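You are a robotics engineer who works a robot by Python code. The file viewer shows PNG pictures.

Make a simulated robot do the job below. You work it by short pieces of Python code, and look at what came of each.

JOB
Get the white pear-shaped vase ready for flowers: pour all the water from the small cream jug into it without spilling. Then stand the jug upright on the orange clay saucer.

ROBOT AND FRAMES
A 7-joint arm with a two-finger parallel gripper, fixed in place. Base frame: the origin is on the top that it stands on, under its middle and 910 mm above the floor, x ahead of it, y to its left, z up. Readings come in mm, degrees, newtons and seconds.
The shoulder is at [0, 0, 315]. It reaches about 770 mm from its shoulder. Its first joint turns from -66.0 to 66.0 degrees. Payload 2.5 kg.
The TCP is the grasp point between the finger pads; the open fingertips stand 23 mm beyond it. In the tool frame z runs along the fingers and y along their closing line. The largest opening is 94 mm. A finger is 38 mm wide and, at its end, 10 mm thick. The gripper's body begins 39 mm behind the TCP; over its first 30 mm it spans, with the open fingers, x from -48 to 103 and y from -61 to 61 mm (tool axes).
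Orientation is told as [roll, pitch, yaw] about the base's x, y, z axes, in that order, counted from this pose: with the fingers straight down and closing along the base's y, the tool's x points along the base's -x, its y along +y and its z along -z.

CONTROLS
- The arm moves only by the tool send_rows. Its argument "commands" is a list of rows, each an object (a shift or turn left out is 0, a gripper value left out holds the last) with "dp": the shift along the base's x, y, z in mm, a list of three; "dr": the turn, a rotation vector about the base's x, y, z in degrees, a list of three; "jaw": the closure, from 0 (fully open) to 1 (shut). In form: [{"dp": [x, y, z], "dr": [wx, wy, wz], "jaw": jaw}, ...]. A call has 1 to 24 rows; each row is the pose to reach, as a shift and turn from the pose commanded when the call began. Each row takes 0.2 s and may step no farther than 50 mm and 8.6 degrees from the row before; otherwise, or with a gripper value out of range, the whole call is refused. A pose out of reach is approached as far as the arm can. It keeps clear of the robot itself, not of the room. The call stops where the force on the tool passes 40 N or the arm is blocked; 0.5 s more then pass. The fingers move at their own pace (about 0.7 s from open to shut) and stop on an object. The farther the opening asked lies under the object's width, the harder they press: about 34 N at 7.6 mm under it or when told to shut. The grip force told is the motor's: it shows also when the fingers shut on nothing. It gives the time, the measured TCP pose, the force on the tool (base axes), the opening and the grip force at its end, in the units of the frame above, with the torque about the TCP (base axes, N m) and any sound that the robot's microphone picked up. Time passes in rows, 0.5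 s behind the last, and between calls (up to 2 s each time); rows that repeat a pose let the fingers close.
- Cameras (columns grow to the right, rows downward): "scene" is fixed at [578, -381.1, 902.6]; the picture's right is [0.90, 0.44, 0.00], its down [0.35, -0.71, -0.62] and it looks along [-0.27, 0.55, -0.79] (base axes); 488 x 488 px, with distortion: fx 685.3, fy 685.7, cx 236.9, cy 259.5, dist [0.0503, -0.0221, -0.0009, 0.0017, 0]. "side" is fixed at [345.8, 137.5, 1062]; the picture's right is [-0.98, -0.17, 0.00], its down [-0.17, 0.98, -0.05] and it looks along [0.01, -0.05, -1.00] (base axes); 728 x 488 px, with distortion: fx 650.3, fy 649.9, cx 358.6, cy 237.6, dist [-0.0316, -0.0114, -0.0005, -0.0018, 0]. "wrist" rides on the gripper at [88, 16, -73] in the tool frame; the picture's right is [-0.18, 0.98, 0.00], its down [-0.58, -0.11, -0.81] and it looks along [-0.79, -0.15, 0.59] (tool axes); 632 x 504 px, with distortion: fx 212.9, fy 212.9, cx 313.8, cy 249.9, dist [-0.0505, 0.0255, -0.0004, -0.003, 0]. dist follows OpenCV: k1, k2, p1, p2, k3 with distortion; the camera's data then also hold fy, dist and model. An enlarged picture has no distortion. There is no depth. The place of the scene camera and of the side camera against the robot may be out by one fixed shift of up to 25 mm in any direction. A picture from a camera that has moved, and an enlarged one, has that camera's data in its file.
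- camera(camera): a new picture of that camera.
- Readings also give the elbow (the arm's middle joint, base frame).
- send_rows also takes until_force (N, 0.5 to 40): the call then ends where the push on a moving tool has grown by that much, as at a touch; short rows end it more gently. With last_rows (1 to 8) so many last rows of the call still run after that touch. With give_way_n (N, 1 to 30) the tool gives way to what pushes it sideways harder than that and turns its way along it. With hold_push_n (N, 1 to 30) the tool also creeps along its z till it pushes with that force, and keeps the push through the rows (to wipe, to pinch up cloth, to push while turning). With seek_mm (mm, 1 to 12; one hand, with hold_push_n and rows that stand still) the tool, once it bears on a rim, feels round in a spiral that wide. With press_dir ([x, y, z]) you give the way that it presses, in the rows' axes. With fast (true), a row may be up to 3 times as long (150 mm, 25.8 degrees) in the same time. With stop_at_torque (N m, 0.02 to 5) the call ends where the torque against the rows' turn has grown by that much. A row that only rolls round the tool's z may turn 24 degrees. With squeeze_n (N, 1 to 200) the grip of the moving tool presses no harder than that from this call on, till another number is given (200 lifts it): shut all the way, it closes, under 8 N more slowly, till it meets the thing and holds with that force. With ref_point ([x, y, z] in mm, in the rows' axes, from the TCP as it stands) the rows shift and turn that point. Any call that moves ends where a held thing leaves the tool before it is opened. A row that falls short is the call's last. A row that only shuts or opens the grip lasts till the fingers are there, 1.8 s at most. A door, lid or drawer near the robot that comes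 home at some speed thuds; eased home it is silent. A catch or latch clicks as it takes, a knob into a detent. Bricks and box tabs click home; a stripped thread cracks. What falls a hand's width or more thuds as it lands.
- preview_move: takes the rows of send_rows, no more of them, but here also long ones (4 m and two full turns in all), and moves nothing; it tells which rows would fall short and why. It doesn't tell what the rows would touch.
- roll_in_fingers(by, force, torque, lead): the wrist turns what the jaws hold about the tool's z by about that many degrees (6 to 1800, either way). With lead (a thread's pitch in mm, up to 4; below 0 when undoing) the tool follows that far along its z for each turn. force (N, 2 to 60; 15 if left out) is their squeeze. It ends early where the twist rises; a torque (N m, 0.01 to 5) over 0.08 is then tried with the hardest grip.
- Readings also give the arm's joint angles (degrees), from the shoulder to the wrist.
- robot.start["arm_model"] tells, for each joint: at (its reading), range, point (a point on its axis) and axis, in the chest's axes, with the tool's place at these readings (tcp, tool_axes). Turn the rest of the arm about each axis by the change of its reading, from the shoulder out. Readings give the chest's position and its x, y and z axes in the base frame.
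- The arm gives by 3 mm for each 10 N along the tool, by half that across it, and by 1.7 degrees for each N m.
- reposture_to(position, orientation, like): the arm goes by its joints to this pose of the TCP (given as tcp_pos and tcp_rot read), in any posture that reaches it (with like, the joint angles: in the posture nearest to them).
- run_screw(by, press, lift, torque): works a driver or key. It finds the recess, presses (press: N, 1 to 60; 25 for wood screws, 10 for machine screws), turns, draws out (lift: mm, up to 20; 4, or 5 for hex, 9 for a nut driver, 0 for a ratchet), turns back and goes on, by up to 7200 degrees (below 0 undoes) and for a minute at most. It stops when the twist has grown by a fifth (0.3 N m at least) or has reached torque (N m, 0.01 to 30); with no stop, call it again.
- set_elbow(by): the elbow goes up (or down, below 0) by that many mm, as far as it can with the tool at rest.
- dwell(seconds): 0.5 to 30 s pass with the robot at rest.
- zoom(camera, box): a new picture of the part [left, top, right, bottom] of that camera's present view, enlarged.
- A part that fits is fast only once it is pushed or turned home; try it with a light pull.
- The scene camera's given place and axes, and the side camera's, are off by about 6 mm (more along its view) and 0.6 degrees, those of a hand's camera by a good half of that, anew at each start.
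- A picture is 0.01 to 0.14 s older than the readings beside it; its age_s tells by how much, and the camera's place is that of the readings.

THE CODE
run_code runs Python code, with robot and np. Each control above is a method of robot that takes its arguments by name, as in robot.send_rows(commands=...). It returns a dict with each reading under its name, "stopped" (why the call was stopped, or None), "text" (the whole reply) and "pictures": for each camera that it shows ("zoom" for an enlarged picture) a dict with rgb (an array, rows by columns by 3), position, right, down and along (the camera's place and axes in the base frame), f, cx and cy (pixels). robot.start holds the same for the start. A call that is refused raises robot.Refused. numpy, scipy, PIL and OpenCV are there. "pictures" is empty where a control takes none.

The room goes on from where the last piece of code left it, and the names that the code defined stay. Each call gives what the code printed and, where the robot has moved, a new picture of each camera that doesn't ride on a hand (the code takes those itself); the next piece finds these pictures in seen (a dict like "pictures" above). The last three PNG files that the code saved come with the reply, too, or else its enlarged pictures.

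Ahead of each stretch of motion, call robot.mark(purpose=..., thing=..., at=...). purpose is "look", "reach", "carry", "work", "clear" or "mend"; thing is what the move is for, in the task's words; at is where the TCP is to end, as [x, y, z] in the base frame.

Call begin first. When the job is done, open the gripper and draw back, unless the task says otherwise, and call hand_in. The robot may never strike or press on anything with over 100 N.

Request:
begin()

```text
The code runs in /workdir/runs/start0.
clock: 0.0
tcp_pos: [304.9, -234.0, 423.9]
tcp_rot: [0.0, 0.0, -0.1]
wrist_force: [-0.2, -0.5, 0.5]
wrist_torque: [0.0, 0.0, 0.0]
opening: 94.0
grasp_force: 0.0
joint angles: [37.1, 10.7, -0.5, 86.3, 0.1, 83.0, -37.7]
elbow: [66.3, -52.3, 606.0]
chest position: [-0.1, 0.3, 315.9]
chest axes: [[1.0, 0.0004, 0.0], [-0.0004, 1.0, 0.0], [0.0, 0.0, 1.0]]
at 0 s; pictures: scene, side
```

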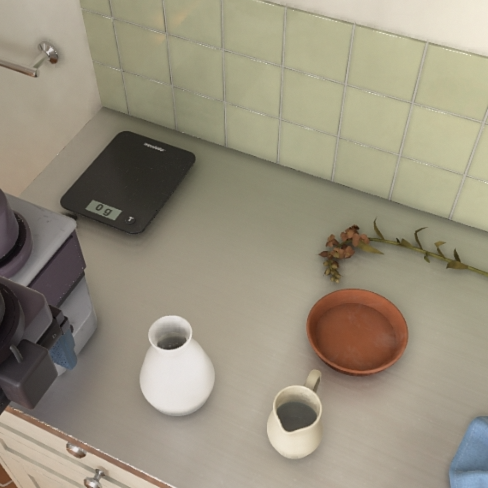

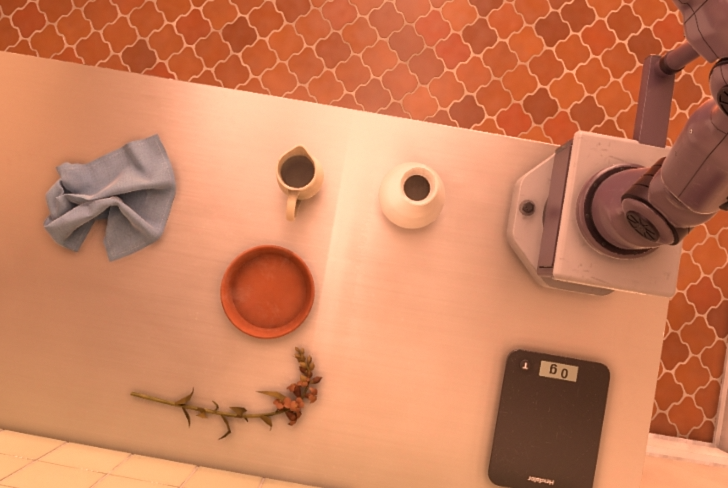

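```python
import json
print(robot.start.keys())
print(robot.start['text'])
print(robot.start['arm_model'])
for k,p in robot.start['pictures'].items():
    print(k,{a:(b if a!='rgb' else b.shape) for a,b in p.items()})
z1=robot.zoom(camera='scene',box=[245,355,355,465])
z2=robot.zoom(camera='side',box=[250,135,350,235])
z3=robot.zoom(camera='scene',box=[120,305,240,425])
for z in (z1,z2,z3):
    print({a:(b if a!='rgb' else b.shape) for a,b in z['pictures']['zoom'].items()})
```

```text
dict_keys(['stopped', 'text', 'clock', 'tcp_pos', 'tcp_rot', 'wrist_force', 'wrist_torque', 'opening', 'grasp_force', 'joint angles', 'elbow', 'chest position', 'chest axes', 'pictures', 'arm_model'])
clock: 0.0
tcp_pos: [304.9, -234.0, 423.9]
tcp_rot: [0.0, 0.0, -0.1]
wrist_force: [-0.2, -0.5, 0.5]
wrist_torque: [0.0, 0.0, 0.0]
opening: 94.0
grasp_force: 0.0
joint angles: [37.1, 10.7, -0.5, 86.3, 0.1, 83.0, -37.7]
elbow: [66.3, -52.3, 606.0]
chest position: [-0.1, 0.3, 315.9]
chest axes: [[1.0, 0.0004, 0.0], [-0.0004, 1.0, 0.0], [0.0, 0.0, 1.0]]
{'at': [37.13, 10.74, -0.54, 86.27, 0.1, 82.99, -37.69], 'range': [[-64.0, 64.0], [-84.0, 118.0], [-147.0, 147.0], [2.0, 147.0], [-164.0, 164.0], [-115.0, 115.0], [-172.0, 172.0]], 'point': [[0.0, 0.0, -115.0], [0.0, 0.0, 0.0], [13.4, -10.1, 88.4], [65.8, -50.2, 289.7], [143.9, -110.4, 305.1], [304.2, -234.1, 280.2], [304.2, -234.1, 216.2]], 'axis': [[0.0, 0.0, -1.0], [0.6036, 0.7973, 0.0], [0.1485, -0.1125, 0.9825], [0.6109, 0.7917, -0.0017], [0.7857, -0.6065, -0.1221], [0.6111, 0.7916, 0.0], [0.0, 0.0, -1.0]], 'slides': [False, False, False, False, False, False, False], 'tcp': [304.2, -234.1, 109.2], 'tool_axes': [[-1.0, -0.0004, 0.0], [-0.0004, 1.0, 0.0], [0.0, 0.0, -1.0]]}
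scene {'position': array([ 578. , -381.1,  902.6]), 'right': array([0.8972, 0.4415, 0.    ]), 'down': array([ 0.347 , -0.7052, -0.6182]), 'along': array([-0.273 ,  0.5547, -0.786 ]), 'f': 685.3, 'cx': 236.9, 'cy': 259.5, 'fy': 685.7, 'dist': array([ 0.0503, -0.0221, -0.0009,  0.0017,  0.    ]), 'model': 'radial', 'age_s': 0.096, 'rgb': (488, 488, 3)}
wrist {'position': array([ 217.7, -217.3,  496.4]), 'right': array([1.832e-01, 9.830e-01, 9.000e-04]), 'down': array([ 0.5824, -0.1093,  0.8056]), 'along': array([ 0.792 , -0.147 , -0.5925]), 'f': 212.9, 'cx': 313.8, 'cy': 249.9, 'fy': 212.9, 'dist': array([-0.0505,  0.0255, -0.0004, -0.003 ,  0.    ]), 'model': 'radial', 'age_s': 0.046, 'rgb': (504, 632, 3)}
side {'position': array([ 345.8,  137.5, 1062. ]), 'right': array([-0.9848, -0.174 ,  0.    ]), 'down': array([-0.1738,  0.9837, -0.047 ]), 'along': array([ 0.0082, -0.0463, -0.9989]), 'f': 650.3, 'cx': 358.6, 'cy': 237.6, 'fy': 649.9, 'dist': array([-0.0316, -0.0114, -0.0005, -0.0018,  0.    ]), 'model': 'radial', 'age_s': 0.039, 'rgb': (488, 728, 3)}
{'position': array([ 578. , -381.1,  902.6]), 'right': array([0.8972, 0.4415, 0.    ]), 'down': array([ 0.347 , -0.7052, -0.6182]), 'along': array([-0.273 ,  0.5547, -0.786 ]), 'f': 3045.2, 'cx': -35.3, 'cy': -422.3, 'age_s': 0.096, 'rgb': (488, 488, 3)}
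{'position': array([ 345.8,  137.5, 1062. ]), 'right': array([-0.9848, -0.174 ,  0.    ]), 'down': array([-0.1738,  0.9837, -0.047 ]), 'along': array([ 0.0082, -0.0463, -0.9989]), 'f': 3151.6, 'cx': 647.9, 'cy': 498.0, 'age_s': 0.039, 'rgb': (485, 728, 3)}
{'position': array([ 578. , -381.1,  902.6]), 'right': array([0.8972, 0.4415, 0.    ]), 'down': array([ 0.347 , -0.7052, -0.6182]), 'along': array([-0.273 ,  0.5547, -0.786 ]), 'f': 2789.5, 'cx': 475.4, 'cy': -184.5, 'age_s': 0.096, 'rgb': (488, 488, 3)}
at 0 s; pictures: 002_zoom.png, 003_zoom.png, 004_zoom.png
```

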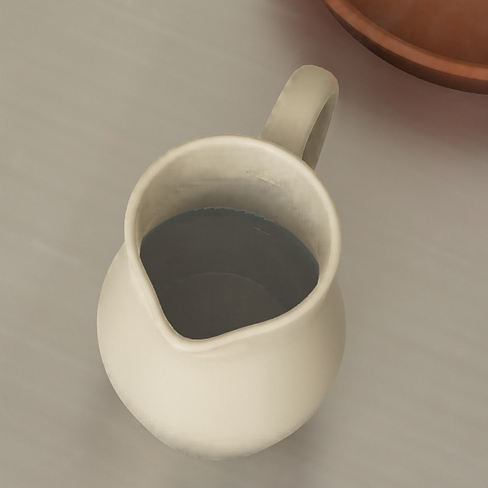

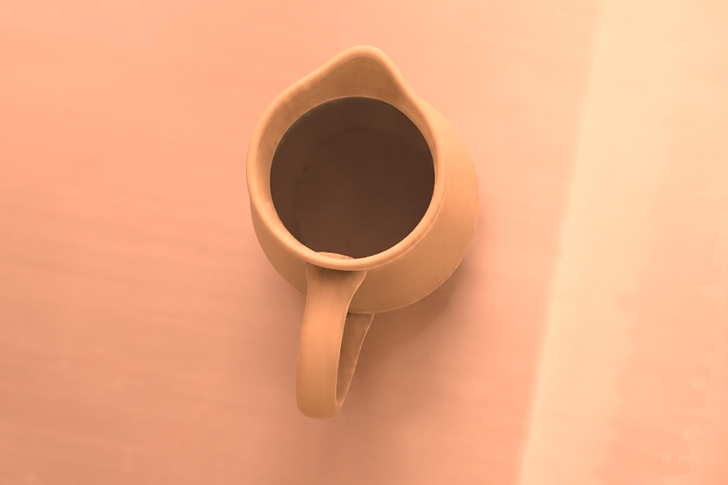

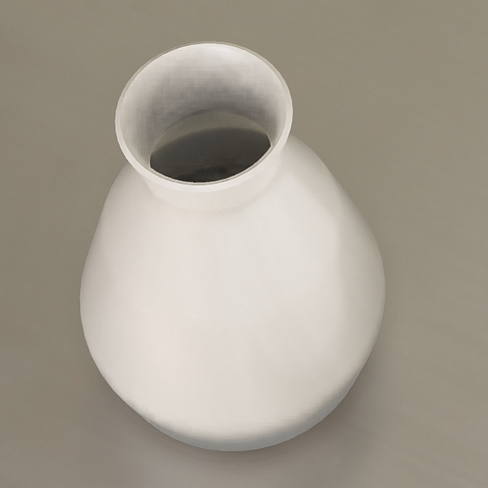

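```python
from PIL import Image
import cv2
z4=robot.zoom(camera='side',box=[362,145,462,245])
z5=robot.zoom(camera='side',box=[207,232,327,352])
z6=robot.zoom(camera='scene',box=[295,270,420,395])
w0=robot.camera(camera='wrist')
Image.fromarray(z4['pictures']['zoom']['rgb']).save('a.png')
Image.fromarray(np.hstack([z5['pictures']['zoom']['rgb'][:485],z6['pictures']['zoom']['rgb'][:485]])).save('b.png')
Image.fromarray(w0['pictures']['wrist']['rgb']).resize((1264,1008)).save('c.png')
print(z5['pictures']['zoom']['rgb'].shape)
```

```text
(485, 728, 3)
at 0 s; pictures: a.png, b.png, c.png
```

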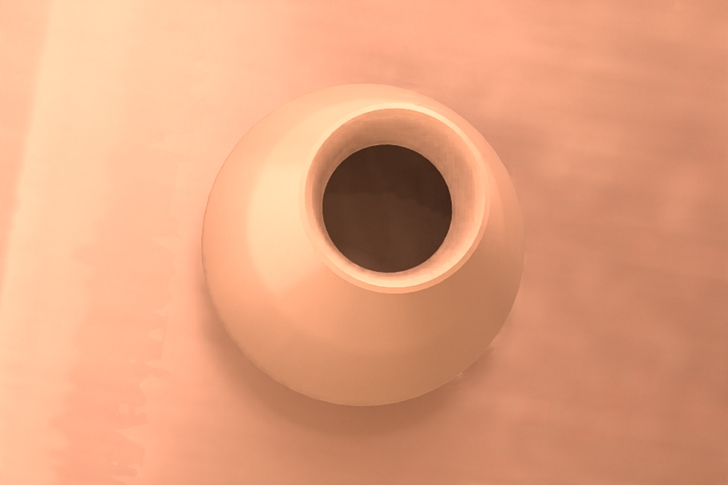

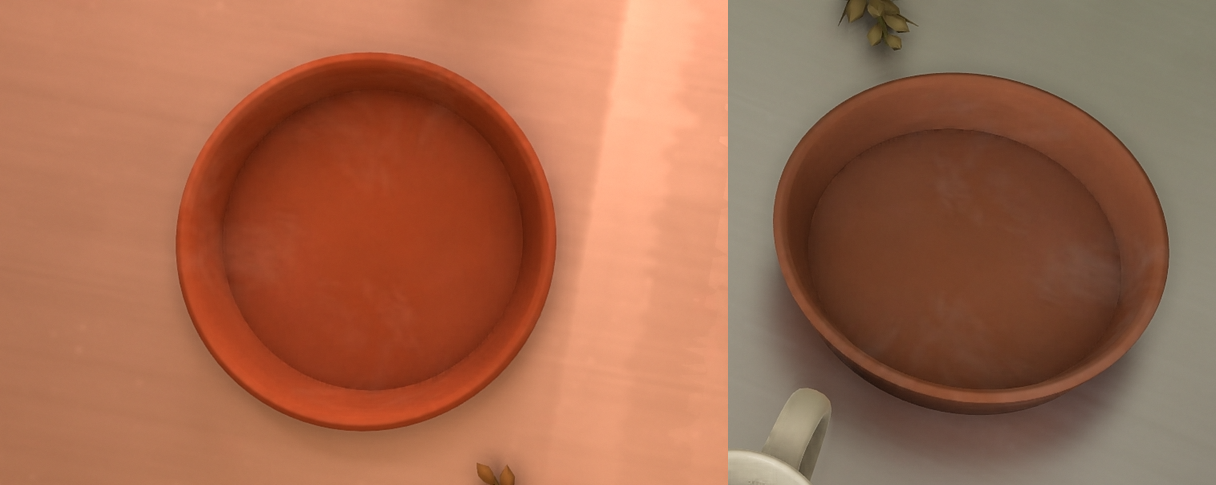

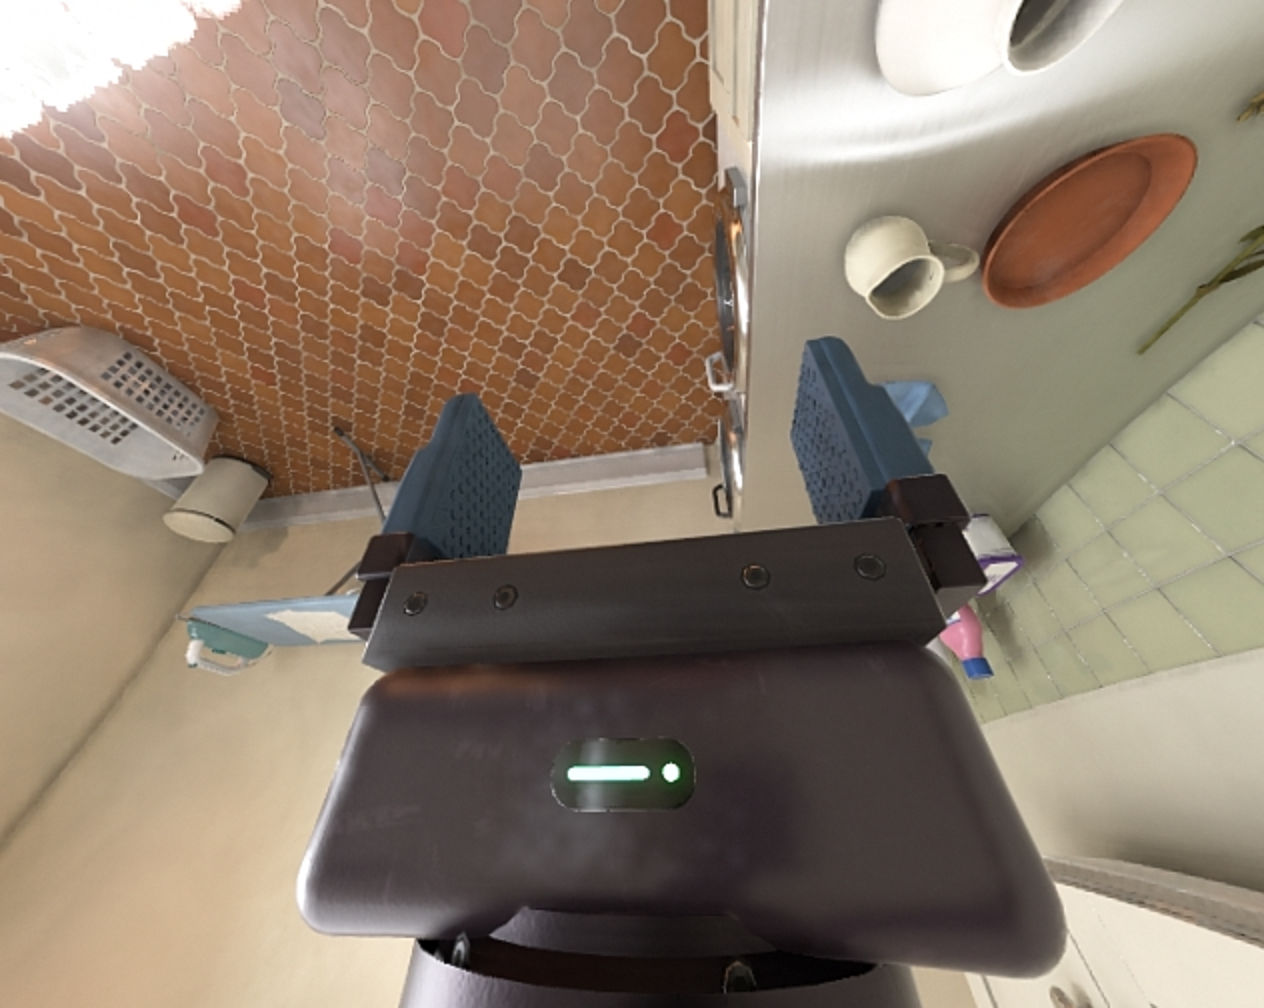

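```python
from scipy.optimize import least_squares
from scipy.spatial.transform import Rotation as Rot
def P(z,k=None):
    ps=z['pictures']; return ps[k] if k else list(ps.values())[0]
def KD(c):
    K=np.array([[c['f'],0,c['cx']],[0,c.get('fy',c['f']),c['cy']],[0,0,1.]])
    D=np.array(c.get('dist',np.zeros(5)),float)
    return K,D
def Rc(c): return np.array([c['right'],c['down'],c['along']],float)
def ray(c,uv):
    K,D=KD(c)
    uv=np.array(uv,float).reshape(-1,1,2)
    n=cv2.undistortPointsIter(uv,K,D,None,None,(3,100,1e-9)).reshape(-1,2)
    d=np.c_[n,np.ones(len(n))]@Rc(c)
    return d/np.linalg.norm(d,axis=1,keepdims=True)
def proj(c,X,shift=np.zeros(3)):
    K,D=KD(c)
    Xc=(np.atleast_2d(X)-np.array(c['position'])-shift)@Rc(c).T
    return cv2.projectPoints(Xc.astype(float),np.zeros(3),np.zeros(3),K,D)[0].reshape(-1,2)
def onz(c,uv,z,shift=np.zeros(3)):
    d=ray(c,uv);o=np.array(c['position'])+shift
    return o+d*((z-o[2])/d[:,2])[:,None]
def tri(obs):
    A=np.zeros((3,3));b=np.zeros(3)
    for c,uv in obs:
        d=ray(c,uv)[0];M=np.eye(3)-np.outer(d,d);A+=M;b+=M@np.array(c['position'])
    X=np.linalg.solve(A,b)
    return X.round(1),[round(float(np.linalg.norm(np.cross(X-c['position'],ray(c,uv)[0]))),1) for c,uv in obs]
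Z1,Z2,Z3,Z4,Z5,Z6=[P(z,'zoom') for z in (z1,z2,z3,z4,z5,z6)];W0=P(w0,'wrist')
print('spout',tri([(Z1,(186,347)),(Z2,(365,47))]))
print('jug rim ctr',tri([(Z1,(233,236)),(Z2,(346,172))]))
print('vase rim ctr',tri([(Z3,(204,113)),(Z4,(397,195))]))
print('saucer rim',tri([(Z6,(971-728,235)),(Z5,(366,241))]))
print('saucer floor',tri([(Z6,(965-728,260)),(Z5,(373,240))]))
zw=robot.zoom(camera='wrist',box=[410,90,510,175]);ZW=P(zw,'zoom')
zw2=robot.zoom(camera='wrist',box=[420,0,632,170]);ZW2=P(zw2,'zoom')
zb=robot.zoom(camera='side',box=[490,110,728,310]);ZB=P(zb,'zoom')
```

```text
spout (array([469.6, -29.2,  86.9]), [4.8, 4.8])
jug rim ctr (array([468.3,   9.8,  84.1]), [4.2, 4.2])
vase rim ctr (array([285.3,   7.8, 140.9]), [3.9, 3.9])
saucer rim (array([488.9, 202.3,  12.7]), [5.5, 5.5])
saucer floor (array([488.8, 202.6,  -6.2]), [5.6, 5.6])
at 0 s; pictures: 009_zoom.png, 010_zoom.png, 011_zoom.png
```

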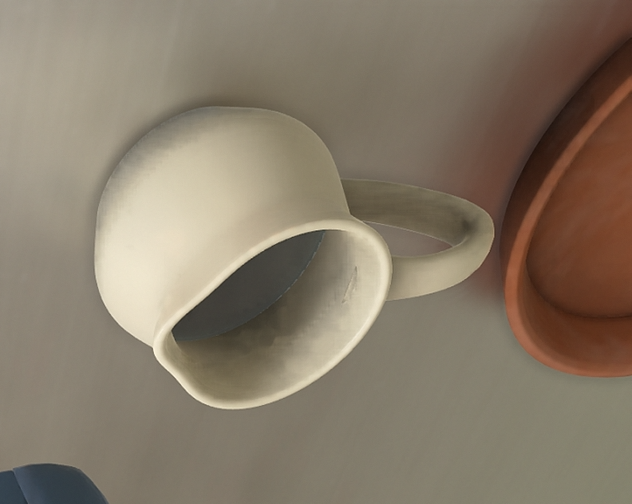

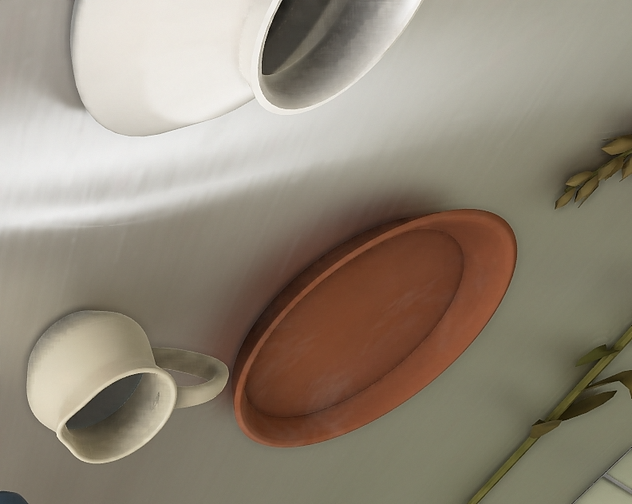

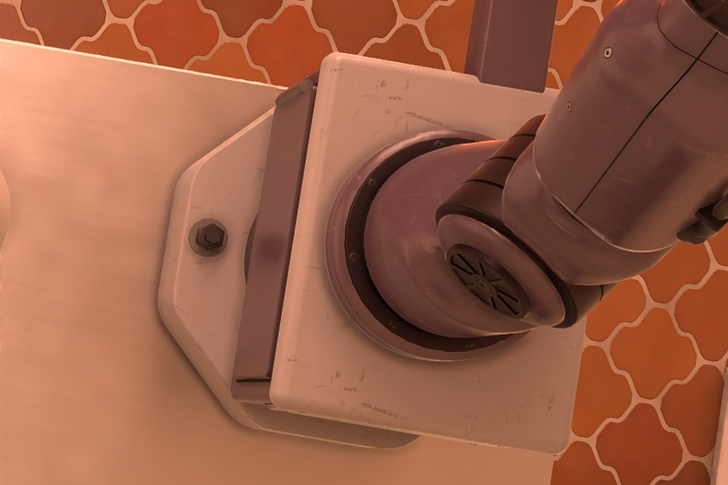

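```python
from scipy.ndimage import gaussian_filter, map_coordinates
def snap(c,pts,w=4,n=None,closed=True,keep=None):
    """fit ellipse through pts, snap samples to strongest edge"""
    img=gaussian_filter(c['rgb'].astype(float),(0.8,0.8,0))
    (cx,cy),(a,b),ang=cv2.fitEllipse(np.array(pts,np.float32));a/=2;b/=2;ang=np.radians(ang)
    t=np.linspace(0,2*np.pi,n or 60,endpoint=False)
    R=np.array([[np.cos(ang),-np.sin(ang)],[np.sin(ang),np.cos(ang)]])
    p=np.c_[a*np.cos(t),b*np.sin(t)]@R.T+[cx,cy]
    nn=np.c_[b*np.cos(t),a*np.sin(t)]@R.T;nn/=np.linalg.norm(nn,axis=1,keepdims=True)
    out=[];s=np.arange(-w,w+.01,.25);H,Wd=img.shape[:2]
    for q,m in zip(p,nn):
        if not(6<q[0]<Wd-6 and 6<q[1]<H-6):continue
        if keep and not keep(q):continue
        L=q+s[:,None]*m
        v=np.stack([map_coordinates(img[...,k],[L[:,1],L[:,0]],order=3) for k in range(3)],1)
        g=np.linalg.norm(np.gradient(v,axis=0),axis=1)
        out.append(L[np.argmax(g)])
    return np.array(out)
obs={}
obs['sr','side']=(Z5,snap(Z5,[(176,245),(366,52),(556,238),(366,431),(232,108),(500,375),(500,108),(232,375)]))
obs['sr','scene']=(Z6,snap(Z6,[(45,215),(228,72),(441,250),(265,403),(100,113),(385,138),(90,326),(400,347)]))
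obs['sr','w0']=(ZW2,snap(ZW2,[(233,395),(283,447),(517,250),(465,209),(300,276),(420,381),(370,230),(480,324)]))
obs['sf','side']=(Z5,snap(Z5,[(223,240),(373,90),(523,240),(373,390),(267,134),(479,346)]))
obs['sf','scene']=(Z6,snap(Z6,[(81,245),(220,128),(394,270),(255,388),(130,157),(340,177)],keep=lambda q:q[1]<350))
obs['vr','side']=(Z4,snap(Z4,[(304,195),(397,103),(490,195),(397,287),(331,130),(463,260)],w=3))
obs['vr','scene']=(Z3,snap(Z3,[(115,120),(208,41),(293,108),(200,190),(140,68),(270,163),(270,64),(140,170)],w=3))
obs['jr','side']=(Z2,snap(Z2,[(247,172),(346,270),(445,175),(276,241),(416,241),(266,114)],w=3,keep=lambda q:q[1]>125))
obs['jr','scene']=(Z1,snap(Z1,[(125,228),(228,136),(341,240),(155,162),(305,163),(322,297)],w=3,keep=lambda q:q[1]<240 or (q[0]>300 and q[1]<290)))
obs['jr','w0']=(ZW,snap(ZW,[(392,265),(345,218),(330,366),(235,409),(375,317),(280,397),(270,236)],w=3,keep=lambda q:q[0]>250))
def draw(c,sets,sc=1):
    im=cv2.resize(c['rgb'],None,fx=sc,fy=sc,interpolation=cv2.INTER_CUBIC).copy()
    cols=[(0,0,255),(0,255,0),(255,0,0),(255,0,255),(0,255,255),(255,255,0)]
    for i,pts in enumerate(sets):
        for q in pts:
            if np.all(np.abs(q)<5000): cv2.circle(im,(int(round((q[0]+.5)*sc-.5)),int(round((q[1]+.5)*sc-.5))),1,cols[i%6],-1)
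    return im
def tile(ims,ncol=3):
    H=max(i.shape[0] for i in ims);Wd=max(i.shape[1] for i in ims)
    nr=-(-len(ims)//ncol);o=np.zeros((H*nr,Wd*ncol,3),np.uint8)
    for k,i in enumerate(ims):o[k//ncol*H:k//ncol*H+i.shape[0],k%ncol*Wd:k%ncol*Wd+i.shape[1]]=i
    return o
ims=[draw(c,[v[1] for v in obs.values() if v[0] is c]) for c in (Z5,Z6,ZW2,Z4,Z3,ZW,Z2,Z1)]
Image.fromarray(tile(ims)).save('a.png')
f1=P(robot.zoom(camera='side',box=[120,330,340,450]),'zoom');f2=P(robot.zoom(camera='scene',box=[310,170,488,340]),'zoom');f3=P(robot.zoom(camera='wrist',box=[550,30,632,190]),'zoom')
Image.fromarray(tile([f1,f2,f3],2)).save('b.png')
g1=P(robot.zoom(camera='scene',box=[0,280,130,410]),'zoom');g2=P(robot.zoom(camera='wrist',box=[160,140,500,340]),'zoom')
Image.fromarray(tile([g1,g2],2)).save('c.png')
```

```text
Traceback (most recent call last):
  File "code4", line 46, in <module>
    Image.fromarray(tile([f1,f2,f3],2)).save('b.png')
                    ~~~~^^^^^^^^^^^^^^
  File "code4", line 39, in tile
    H=max(i.shape[0] for i in ims);Wd=max(i.shape[1] for i in ims)
  File "code4", line 39, in <genexpr>
    H=max(i.shape[0] for i in ims);Wd=max(i.shape[1] for i in ims)
          ^^^^^^^
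AttributeError: 'dict' object has no attribute 'shape'
at 0 s; pictures: none, as the robot has not moved
```

```python
Image.fromarray(tile(ims)).save('a.png')
Image.fromarray(tile([f['rgb'] for f in (f1,f2,f3)],2)).save('b.png')
g1=P(robot.zoom(camera='scene',box=[0,280,130,410]),'zoom');g2=P(robot.zoom(camera='wrist',box=[160,140,500,340]),'zoom')
Image.fromarray(tile([g1['rgb'],g2['rgb']],2)).save('c.png')
```

```text
at 0 s; pictures: b.png, c.png
```

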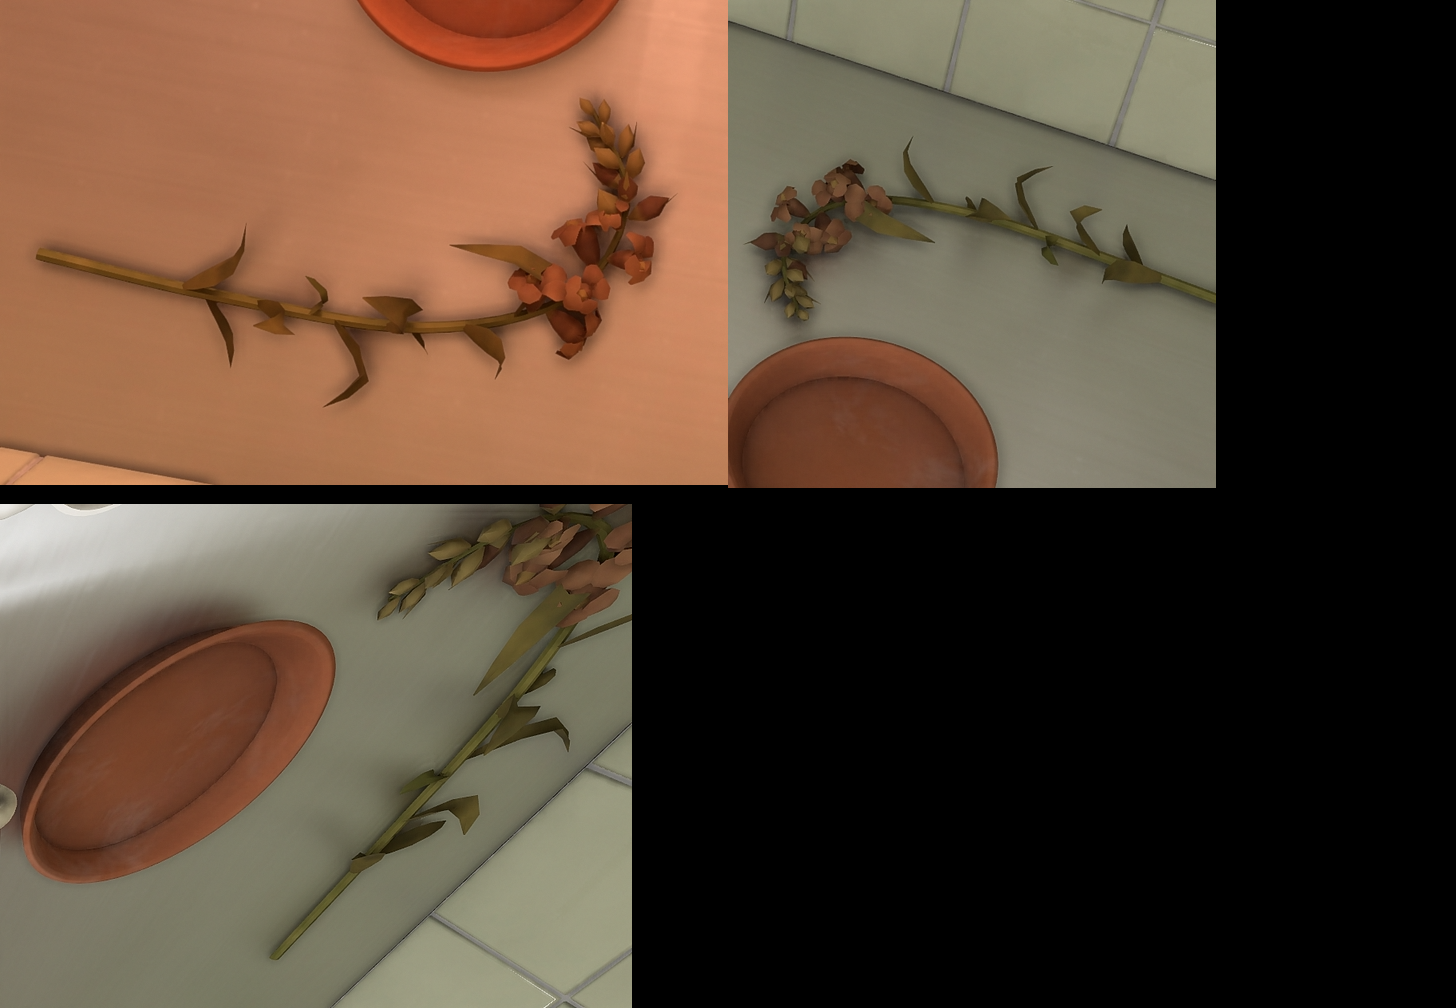

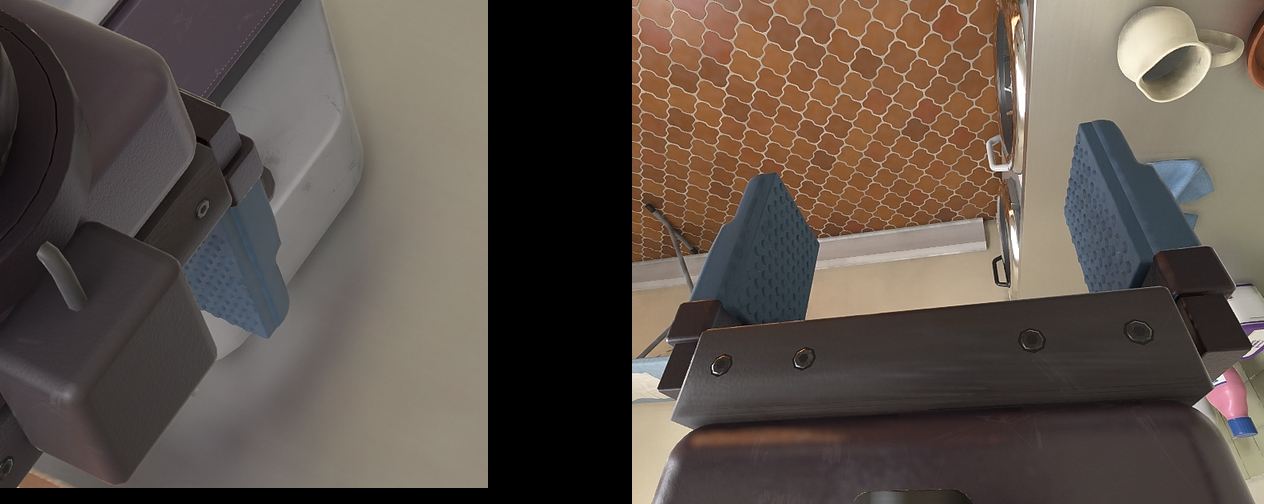

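```python
R0=np.diag([-1.,1,-1])
def toolR(rpy): return Rot.from_euler('xyz',rpy,degrees=True).as_matrix()@R0
T0=(np.array(robot.start['tcp_pos']),toolR(robot.start['tcp_rot']))
pts={
 'leafA':[('side',f1,(450,245)),('scene',f2,(935-728,242)),('w',f3,(474,695-504))],
 'leafB':[('side',f1,(324,407)),('scene',f2,(1053-728,166)),('w',f3,(568,751-504))],
 'leafC':[('side',f1,(231,366)),('scene',f2,(1126-728,224)),('w',f3,(446,821-504))],
 'leafD':[('side',f1,(246,225)),('scene',f2,(1103-728,283))],
 'leafE':[('side',f1,(497,378)),('scene',f2,(912-728,136))],
 'stem':[('side',f1,(37,254)),('w',f3,(274,958-504))],
 'spout':[('side',Z2,(364,50)),('scene',Z1,(186,345)),('w',ZW,(158,347))],
}
circ={}
for (k,cn),(c,p) in obs.items(): circ.setdefault(k,[]).append(('w' if cn=='w0' else cn,c,p))
circ['vr'].append(('w',ZW2,np.array([(256,80),(262,102),(283,112),(320,104),(360,76),(395,38),(260,45),(272,10)],float)))
circ['base']=[('side',ZB,np.array([(345,238),(352,200),(372,168),(405,145),(445,138),(355,285),(380,322),(420,346),(460,351)],float))]
c0={'sr':[489,202,22,75],'sf':[489,202,5,60],'vr':[285,8,148,27],'jr':[468,10,92,31],'base':[0,0,200,60]}
# tool-fixed points: (camera kind, cam, uv, tcp pose, point in tool, sigma mm)
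for nm,c in (('scene',g1),('wrist',g2)):
    for sy in (1,-1):
        X=np.array([[sx*19,sy*47,23] for sx in (1,-1)])@T0[1].T+T0[0]
        print(nm,sy,proj(c,X).round())
def corr(kind,c,x):
    i={'scene':0,'side':6,'w':12}[kind]
    R=Rc(c);R=Rot.from_matrix(R).as_matrix()
    o=np.array(c['position'])+x[i:i+3]@R+(x[18:21] if kind!='w' else 0)
    R2=Rot.from_rotvec(np.radians(x[i+3:i+6])).as_matrix()@R
    d=dict(c);d.update(position=o,right=R2[0],down=R2[1],along=R2[2]);return d
tpts=[]
def solve(verbose=True):
    pk=list(pts);ck=list(circ);tk=sorted({t[4] for t in tpts})
    x0=np.r_[np.zeros(21),np.concatenate([tri([(c,uv) for _,c,uv in pts[k]])[0] for k in pk]),np.concatenate([c0[k] for k in ck]),np.concatenate([TP[k][0] for k in tk]) if tk else []]
    def res(x,det=False):
        r={}
        r['prior']=np.r_[x[0:3]/[3,3,6],x[3:6]/.4,x[6:9]/[3,3,6],x[9:12]/.4,x[12:15]/[2,2,3],x[15:18]/.25,x[18:21]/10]
        j=21
        for k in pk:
            X=x[j:j+3];j+=3;rr=[]
            for kind,c,uv in pts[k]:
                cc=corr(kind,c,x);rr.append(np.cross(X-cc['position'],ray(cc,uv)[0])/.7)
            r[k]=np.concatenate(rr)
        for k in ck:
            cx,cy,cz,rad=x[j:j+4];j+=4;rr=[]
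            for kind,c,p in circ[k]:
                cc=corr(kind,c,x);Q=onz(cc,p,cz);d=ray(cc,p)
                u=Q[:,:2]-[cx,cy];n=np.linalg.norm(u,axis=1);u=u/n[:,None]
                w=np.abs(d[:,2])/np.hypot(d[:,2],(d[:,:2]*u).sum(1))
                rr.append((n-rad)*w/.6*np.sqrt(6/len(p)))
            if k=='base': rr.append(np.array([cx,cy])/.7)
            if k=='sf': rr.append(np.array([cz-5])/2.5)
            r[k]=np.concatenate(rr)
        for k in tk:
            Xt=x[j:j+3];j+=3;rr=[(Xt-TP[k][0])/np.array(TP[k][1])]
            for kind,c,uv,T,kk in tpts:
                if kk==k:
                    cc=corr(kind,c,x);rr.append(np.cross(T[0]+T[1]@Xt-cc['position'],ray(cc,uv)[0])/.7)
            r[k]=np.concatenate(rr)
        return r if det else np.concatenate(list(r.values()))
    s=least_squares(res,x0,loss='soft_l1',f_scale=2);x=s.x
    sd=np.sqrt(np.diag(np.linalg.inv(s.jac.T@s.jac)));out={};j=21;rd=res(x,True)
    if verbose: print('cam',x[:21].round(2))
    for ks,n in ((pk,3),(ck,4),(tk,3)):
        for k in ks:
            out[k]=x[j:j+n]
            if verbose: print(k,x[j:j+n].round(1),'sd',sd[j:j+n].round(1),'res',np.linalg.norm(rd[k]).round(1))
            j+=n
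    return x[:21],out
TP={'fp-':(np.array([-18,47,22.5]),[1.5,.7,1.]),'fp+':(np.array([18,47,22.5]),[1.5,.7,1.]),'fm-':(np.array([-18,-47,22.5]),[1.5,.7,1.]),'fm+':(np.array([18,-47,22.5]),[1.5,.7,1.])}
xc,G=solve()
Image.fromarray(tile(ims)).save('a2.png')
```

```text
scene 1 [[107. 242.]
 [247. 307.]]
scene -1 [[-173.  596.]
 [ -25.  675.]]
wrist 1 [[436. 123.]
 [422. 218.]]
wrist -1 [[122. 173.]
 [172. 249.]]
cam [-0.22 -2.46  6.34  0.18  0.76 -0.51 -1.23 -1.81  1.71 -0.32 -0.28 -0.05
 -0.01 -0.12 -0.53 -0.25  0.05  0.12  1.38  9.52 -0.39]
leafA [472.2 359.4  17.3] sd [4.  3.  2.8] res 0.8
leafB [517.6 445.   19. ] sd [4.3 3.6 3. ] res 0.8
leafC [569.3 439.5  -2.5] sd [4.5 3.7 3.1] res 1.5
leafD [569.3 365.7  24.5] sd [4.3 3.2 3.1] res 0.6
leafE [436.2 411.9  40.1] sd [4.  3.3 3.1] res 0.1
stem [671.2 401.7   2.6] sd [4.8 3.7 3.3] res 0.6
spout [463.4 -26.5  97.1] sd [3.4 1.8 2.5] res 1.2
sr [481.  200.8  20.8  75.1] sd [3.8 2.3 2.5 0.4] res 13.3
sf [481.1 200.6   5.   60. ] sd [3.8 2.3 2.3 0.4] res 4.5
vr [282.    9.5 148.6  27.2] sd [3.  1.4 2.3 0.2] res 4.5
jr [461.6  10.8  96.5  30.6] sd [3.4 1.8 2.2 0.3] res 3.7
base [  0.   -0.  191.8  60.5] sd [0.7 0.7 8.7 0.7] res 2.1
at 0 s; pictures: none, as the robot has not moved
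```

```python
h1=P(robot.zoom(camera='wrist',box=[190,185,290,285]),'zoom');h2=P(robot.zoom(camera='wrist',box=[370,155,470,255]),'zoom');h3=P(robot.zoom(camera='scene',box=[25,305,105,385]),'zoom')
Image.fromarray(tile([h1['rgb'],h2['rgb'],h3['rgb']],2)).save('c.png')
Image.fromarray(tile(ims)).save('a.png')
import os;print(os.listdir('.'))
```

```text
['now.json', '.link', 'a2.png', '.new', 'a.png', '.mark', 'c.png', '.shown', 'printed.txt', 'pics', 'b.png']
at 0 s; pictures: c.png
```

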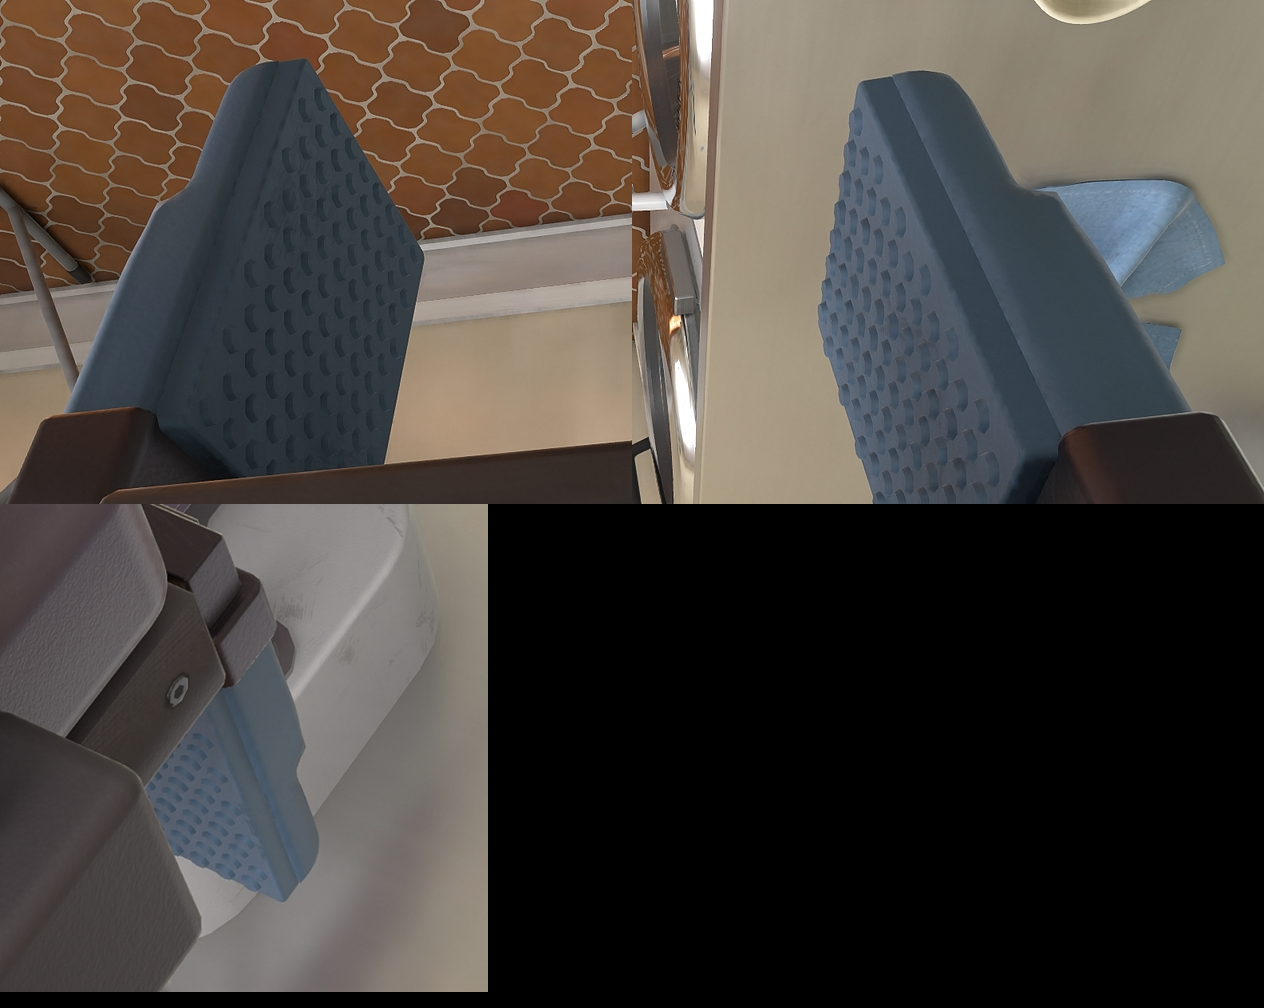

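```python
# finger corner observations: kind, cam, uv, T, sx, sy, opening
fpts=[('w',h1,(306,59),T0,1,-1,94),('w',h1,(424,253),T0,-1,-1,94),('w',h2,(860-632,81),T0,1,1,94),('w',h2,(819-632,316),T0,-1,1,94),('scene',h3,(283,902-504),T0,-1,1,94)]
def solve(verbose=True):
    pk=list(pts);ck=list(circ)
    x0=np.r_[np.zeros(21),np.concatenate([tri([(c,uv) for _,c,uv in pts[k]])[0] for k in pk]),np.concatenate([c0[k] for k in ck]),16,0,23]
    def res(x,det=False):
        r={}
        r['prior']=np.r_[x[0:3]/[3,3,6],x[3:6]/.4,x[6:9]/[3,3,6],x[9:12]/.4,x[12:15]/[2,2,3],x[15:18]/.25,x[18:21]/10]
        j=21
        for k in pk:
            X=x[j:j+3];j+=3;rr=[]
            for kind,c,uv in pts[k]:
                cc=corr(kind,c,x);rr.append(np.cross(X-cc['position'],ray(cc,uv)[0])/.7)
            r[k]=np.concatenate(rr)
        for k in ck:
            cx,cy,cz,rad=x[j:j+4];j+=4;rr=[]
            for kind,c,p in circ[k]:
                cc=corr(kind,c,x);Q=onz(cc,p,cz);d=ray(cc,p)
                u=Q[:,:2]-[cx,cy];n=np.linalg.norm(u,axis=1);u=u/n[:,None]
                w=np.abs(d[:,2])/np.hypot(d[:,2],(d[:,:2]*u).sum(1))
                e=(n-rad)*w; e=np.sign(e)*np.sqrt(2*.5**2*(np.sqrt(1+(e/.5)**2)-1))
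                rr.append(e/.6*np.sqrt(6/len(p)))
            if k=='base': rr.append(np.array([cx,cy])/1.)
            if k=='sf': rr.append(np.array([cz-5])/2.5)
            r[k]=np.concatenate(rr)
        wx,dy,zt=x[j:j+3];rr=[np.array([(wx-16)/3,(dy-.3)/.5,(zt-23)/.7])]
        for kind,c,uv,T,sx,sy,op in fpts:
            cc=corr(kind,c,x);rr.append(np.cross(T[0]+T[1]@np.array([sx*wx,sy*(op/2+dy),zt])-cc['position'],ray(cc,uv)[0])/(.4 if kind=='w' else .8))
        r['fing']=np.concatenate(rr)
        return r if det else np.concatenate(list(r.values()))
    s=least_squares(res,x0,loss='soft_l1',f_scale=2);x=s.x
    sd=np.sqrt(np.diag(np.linalg.inv(s.jac.T@s.jac)));out={};j=21;rd=res(x,True)
    if verbose: print('cam',x[:21].round(2))
    for ks,n in ((pk,3),(ck,4),(['fing'],3)):
        for k in ks:
            out[k]=x[j:j+n]
            if verbose: print(k,x[j:j+n].round(1),'sd',sd[j:j+n].round(1),'res',np.linalg.norm(rd[k]).round(1))
            j+=n
    return x[:21],out
xc,G=solve()
```

```text
cam [-1.07 -1.08  4.24  0.09  0.25 -0.28 -1.23 -0.8  -2.11 -0.07  0.13 -0.19
 -5.09  2.23 -4.44 -0.09  0.08 -0.13 -3.02  3.29  4.9 ]
leafA [475.9 361.9  18.7] sd [2.4 2.9 2.7] res 0.3
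leafB [522.  448.3  20.9] sd [2.7 3.4 2.9] res 0.4
leafC [574.4 442.8  -0.7] sd [2.8 3.5 3. ] res 0.5
leafD [573.8 367.7  27.6] sd [2.6 3.1 3.1] res 0.7
leafE [439.7 414.5  42.5] sd [2.4 3.2 3.1] res 0.0
stem [677.5 404.4   4. ] sd [3.2 3.5 3.2] res 0.5
spout [465.7 -28.   97.6] sd [1.6 1.4 2. ] res 0.8
sr [484.5 201.6  23.5  75.5] sd [2.1 2.2 2.3 0.4] res 6.5
sf [484.6 201.6   5.7  60.7] sd [2.1 2.2 2.2 0.4] res 2.9
vr [282.5   8.4 148.9  27.4] sd [1.2 1.1 1.6 0.2] res 3.6
jr [464.    9.3  97.5  31. ] sd [1.6 1.5 1.8 0.3] res 2.9
base [  0.   -0.  196.9  60.9] sd [1.  0.9 5.6 0.6] res 1.9
fing [18.   0.2 23.4] sd [0.3 0.4 0.7] res 1.7
at 0 s; pictures: none, as the robot has not moved
```

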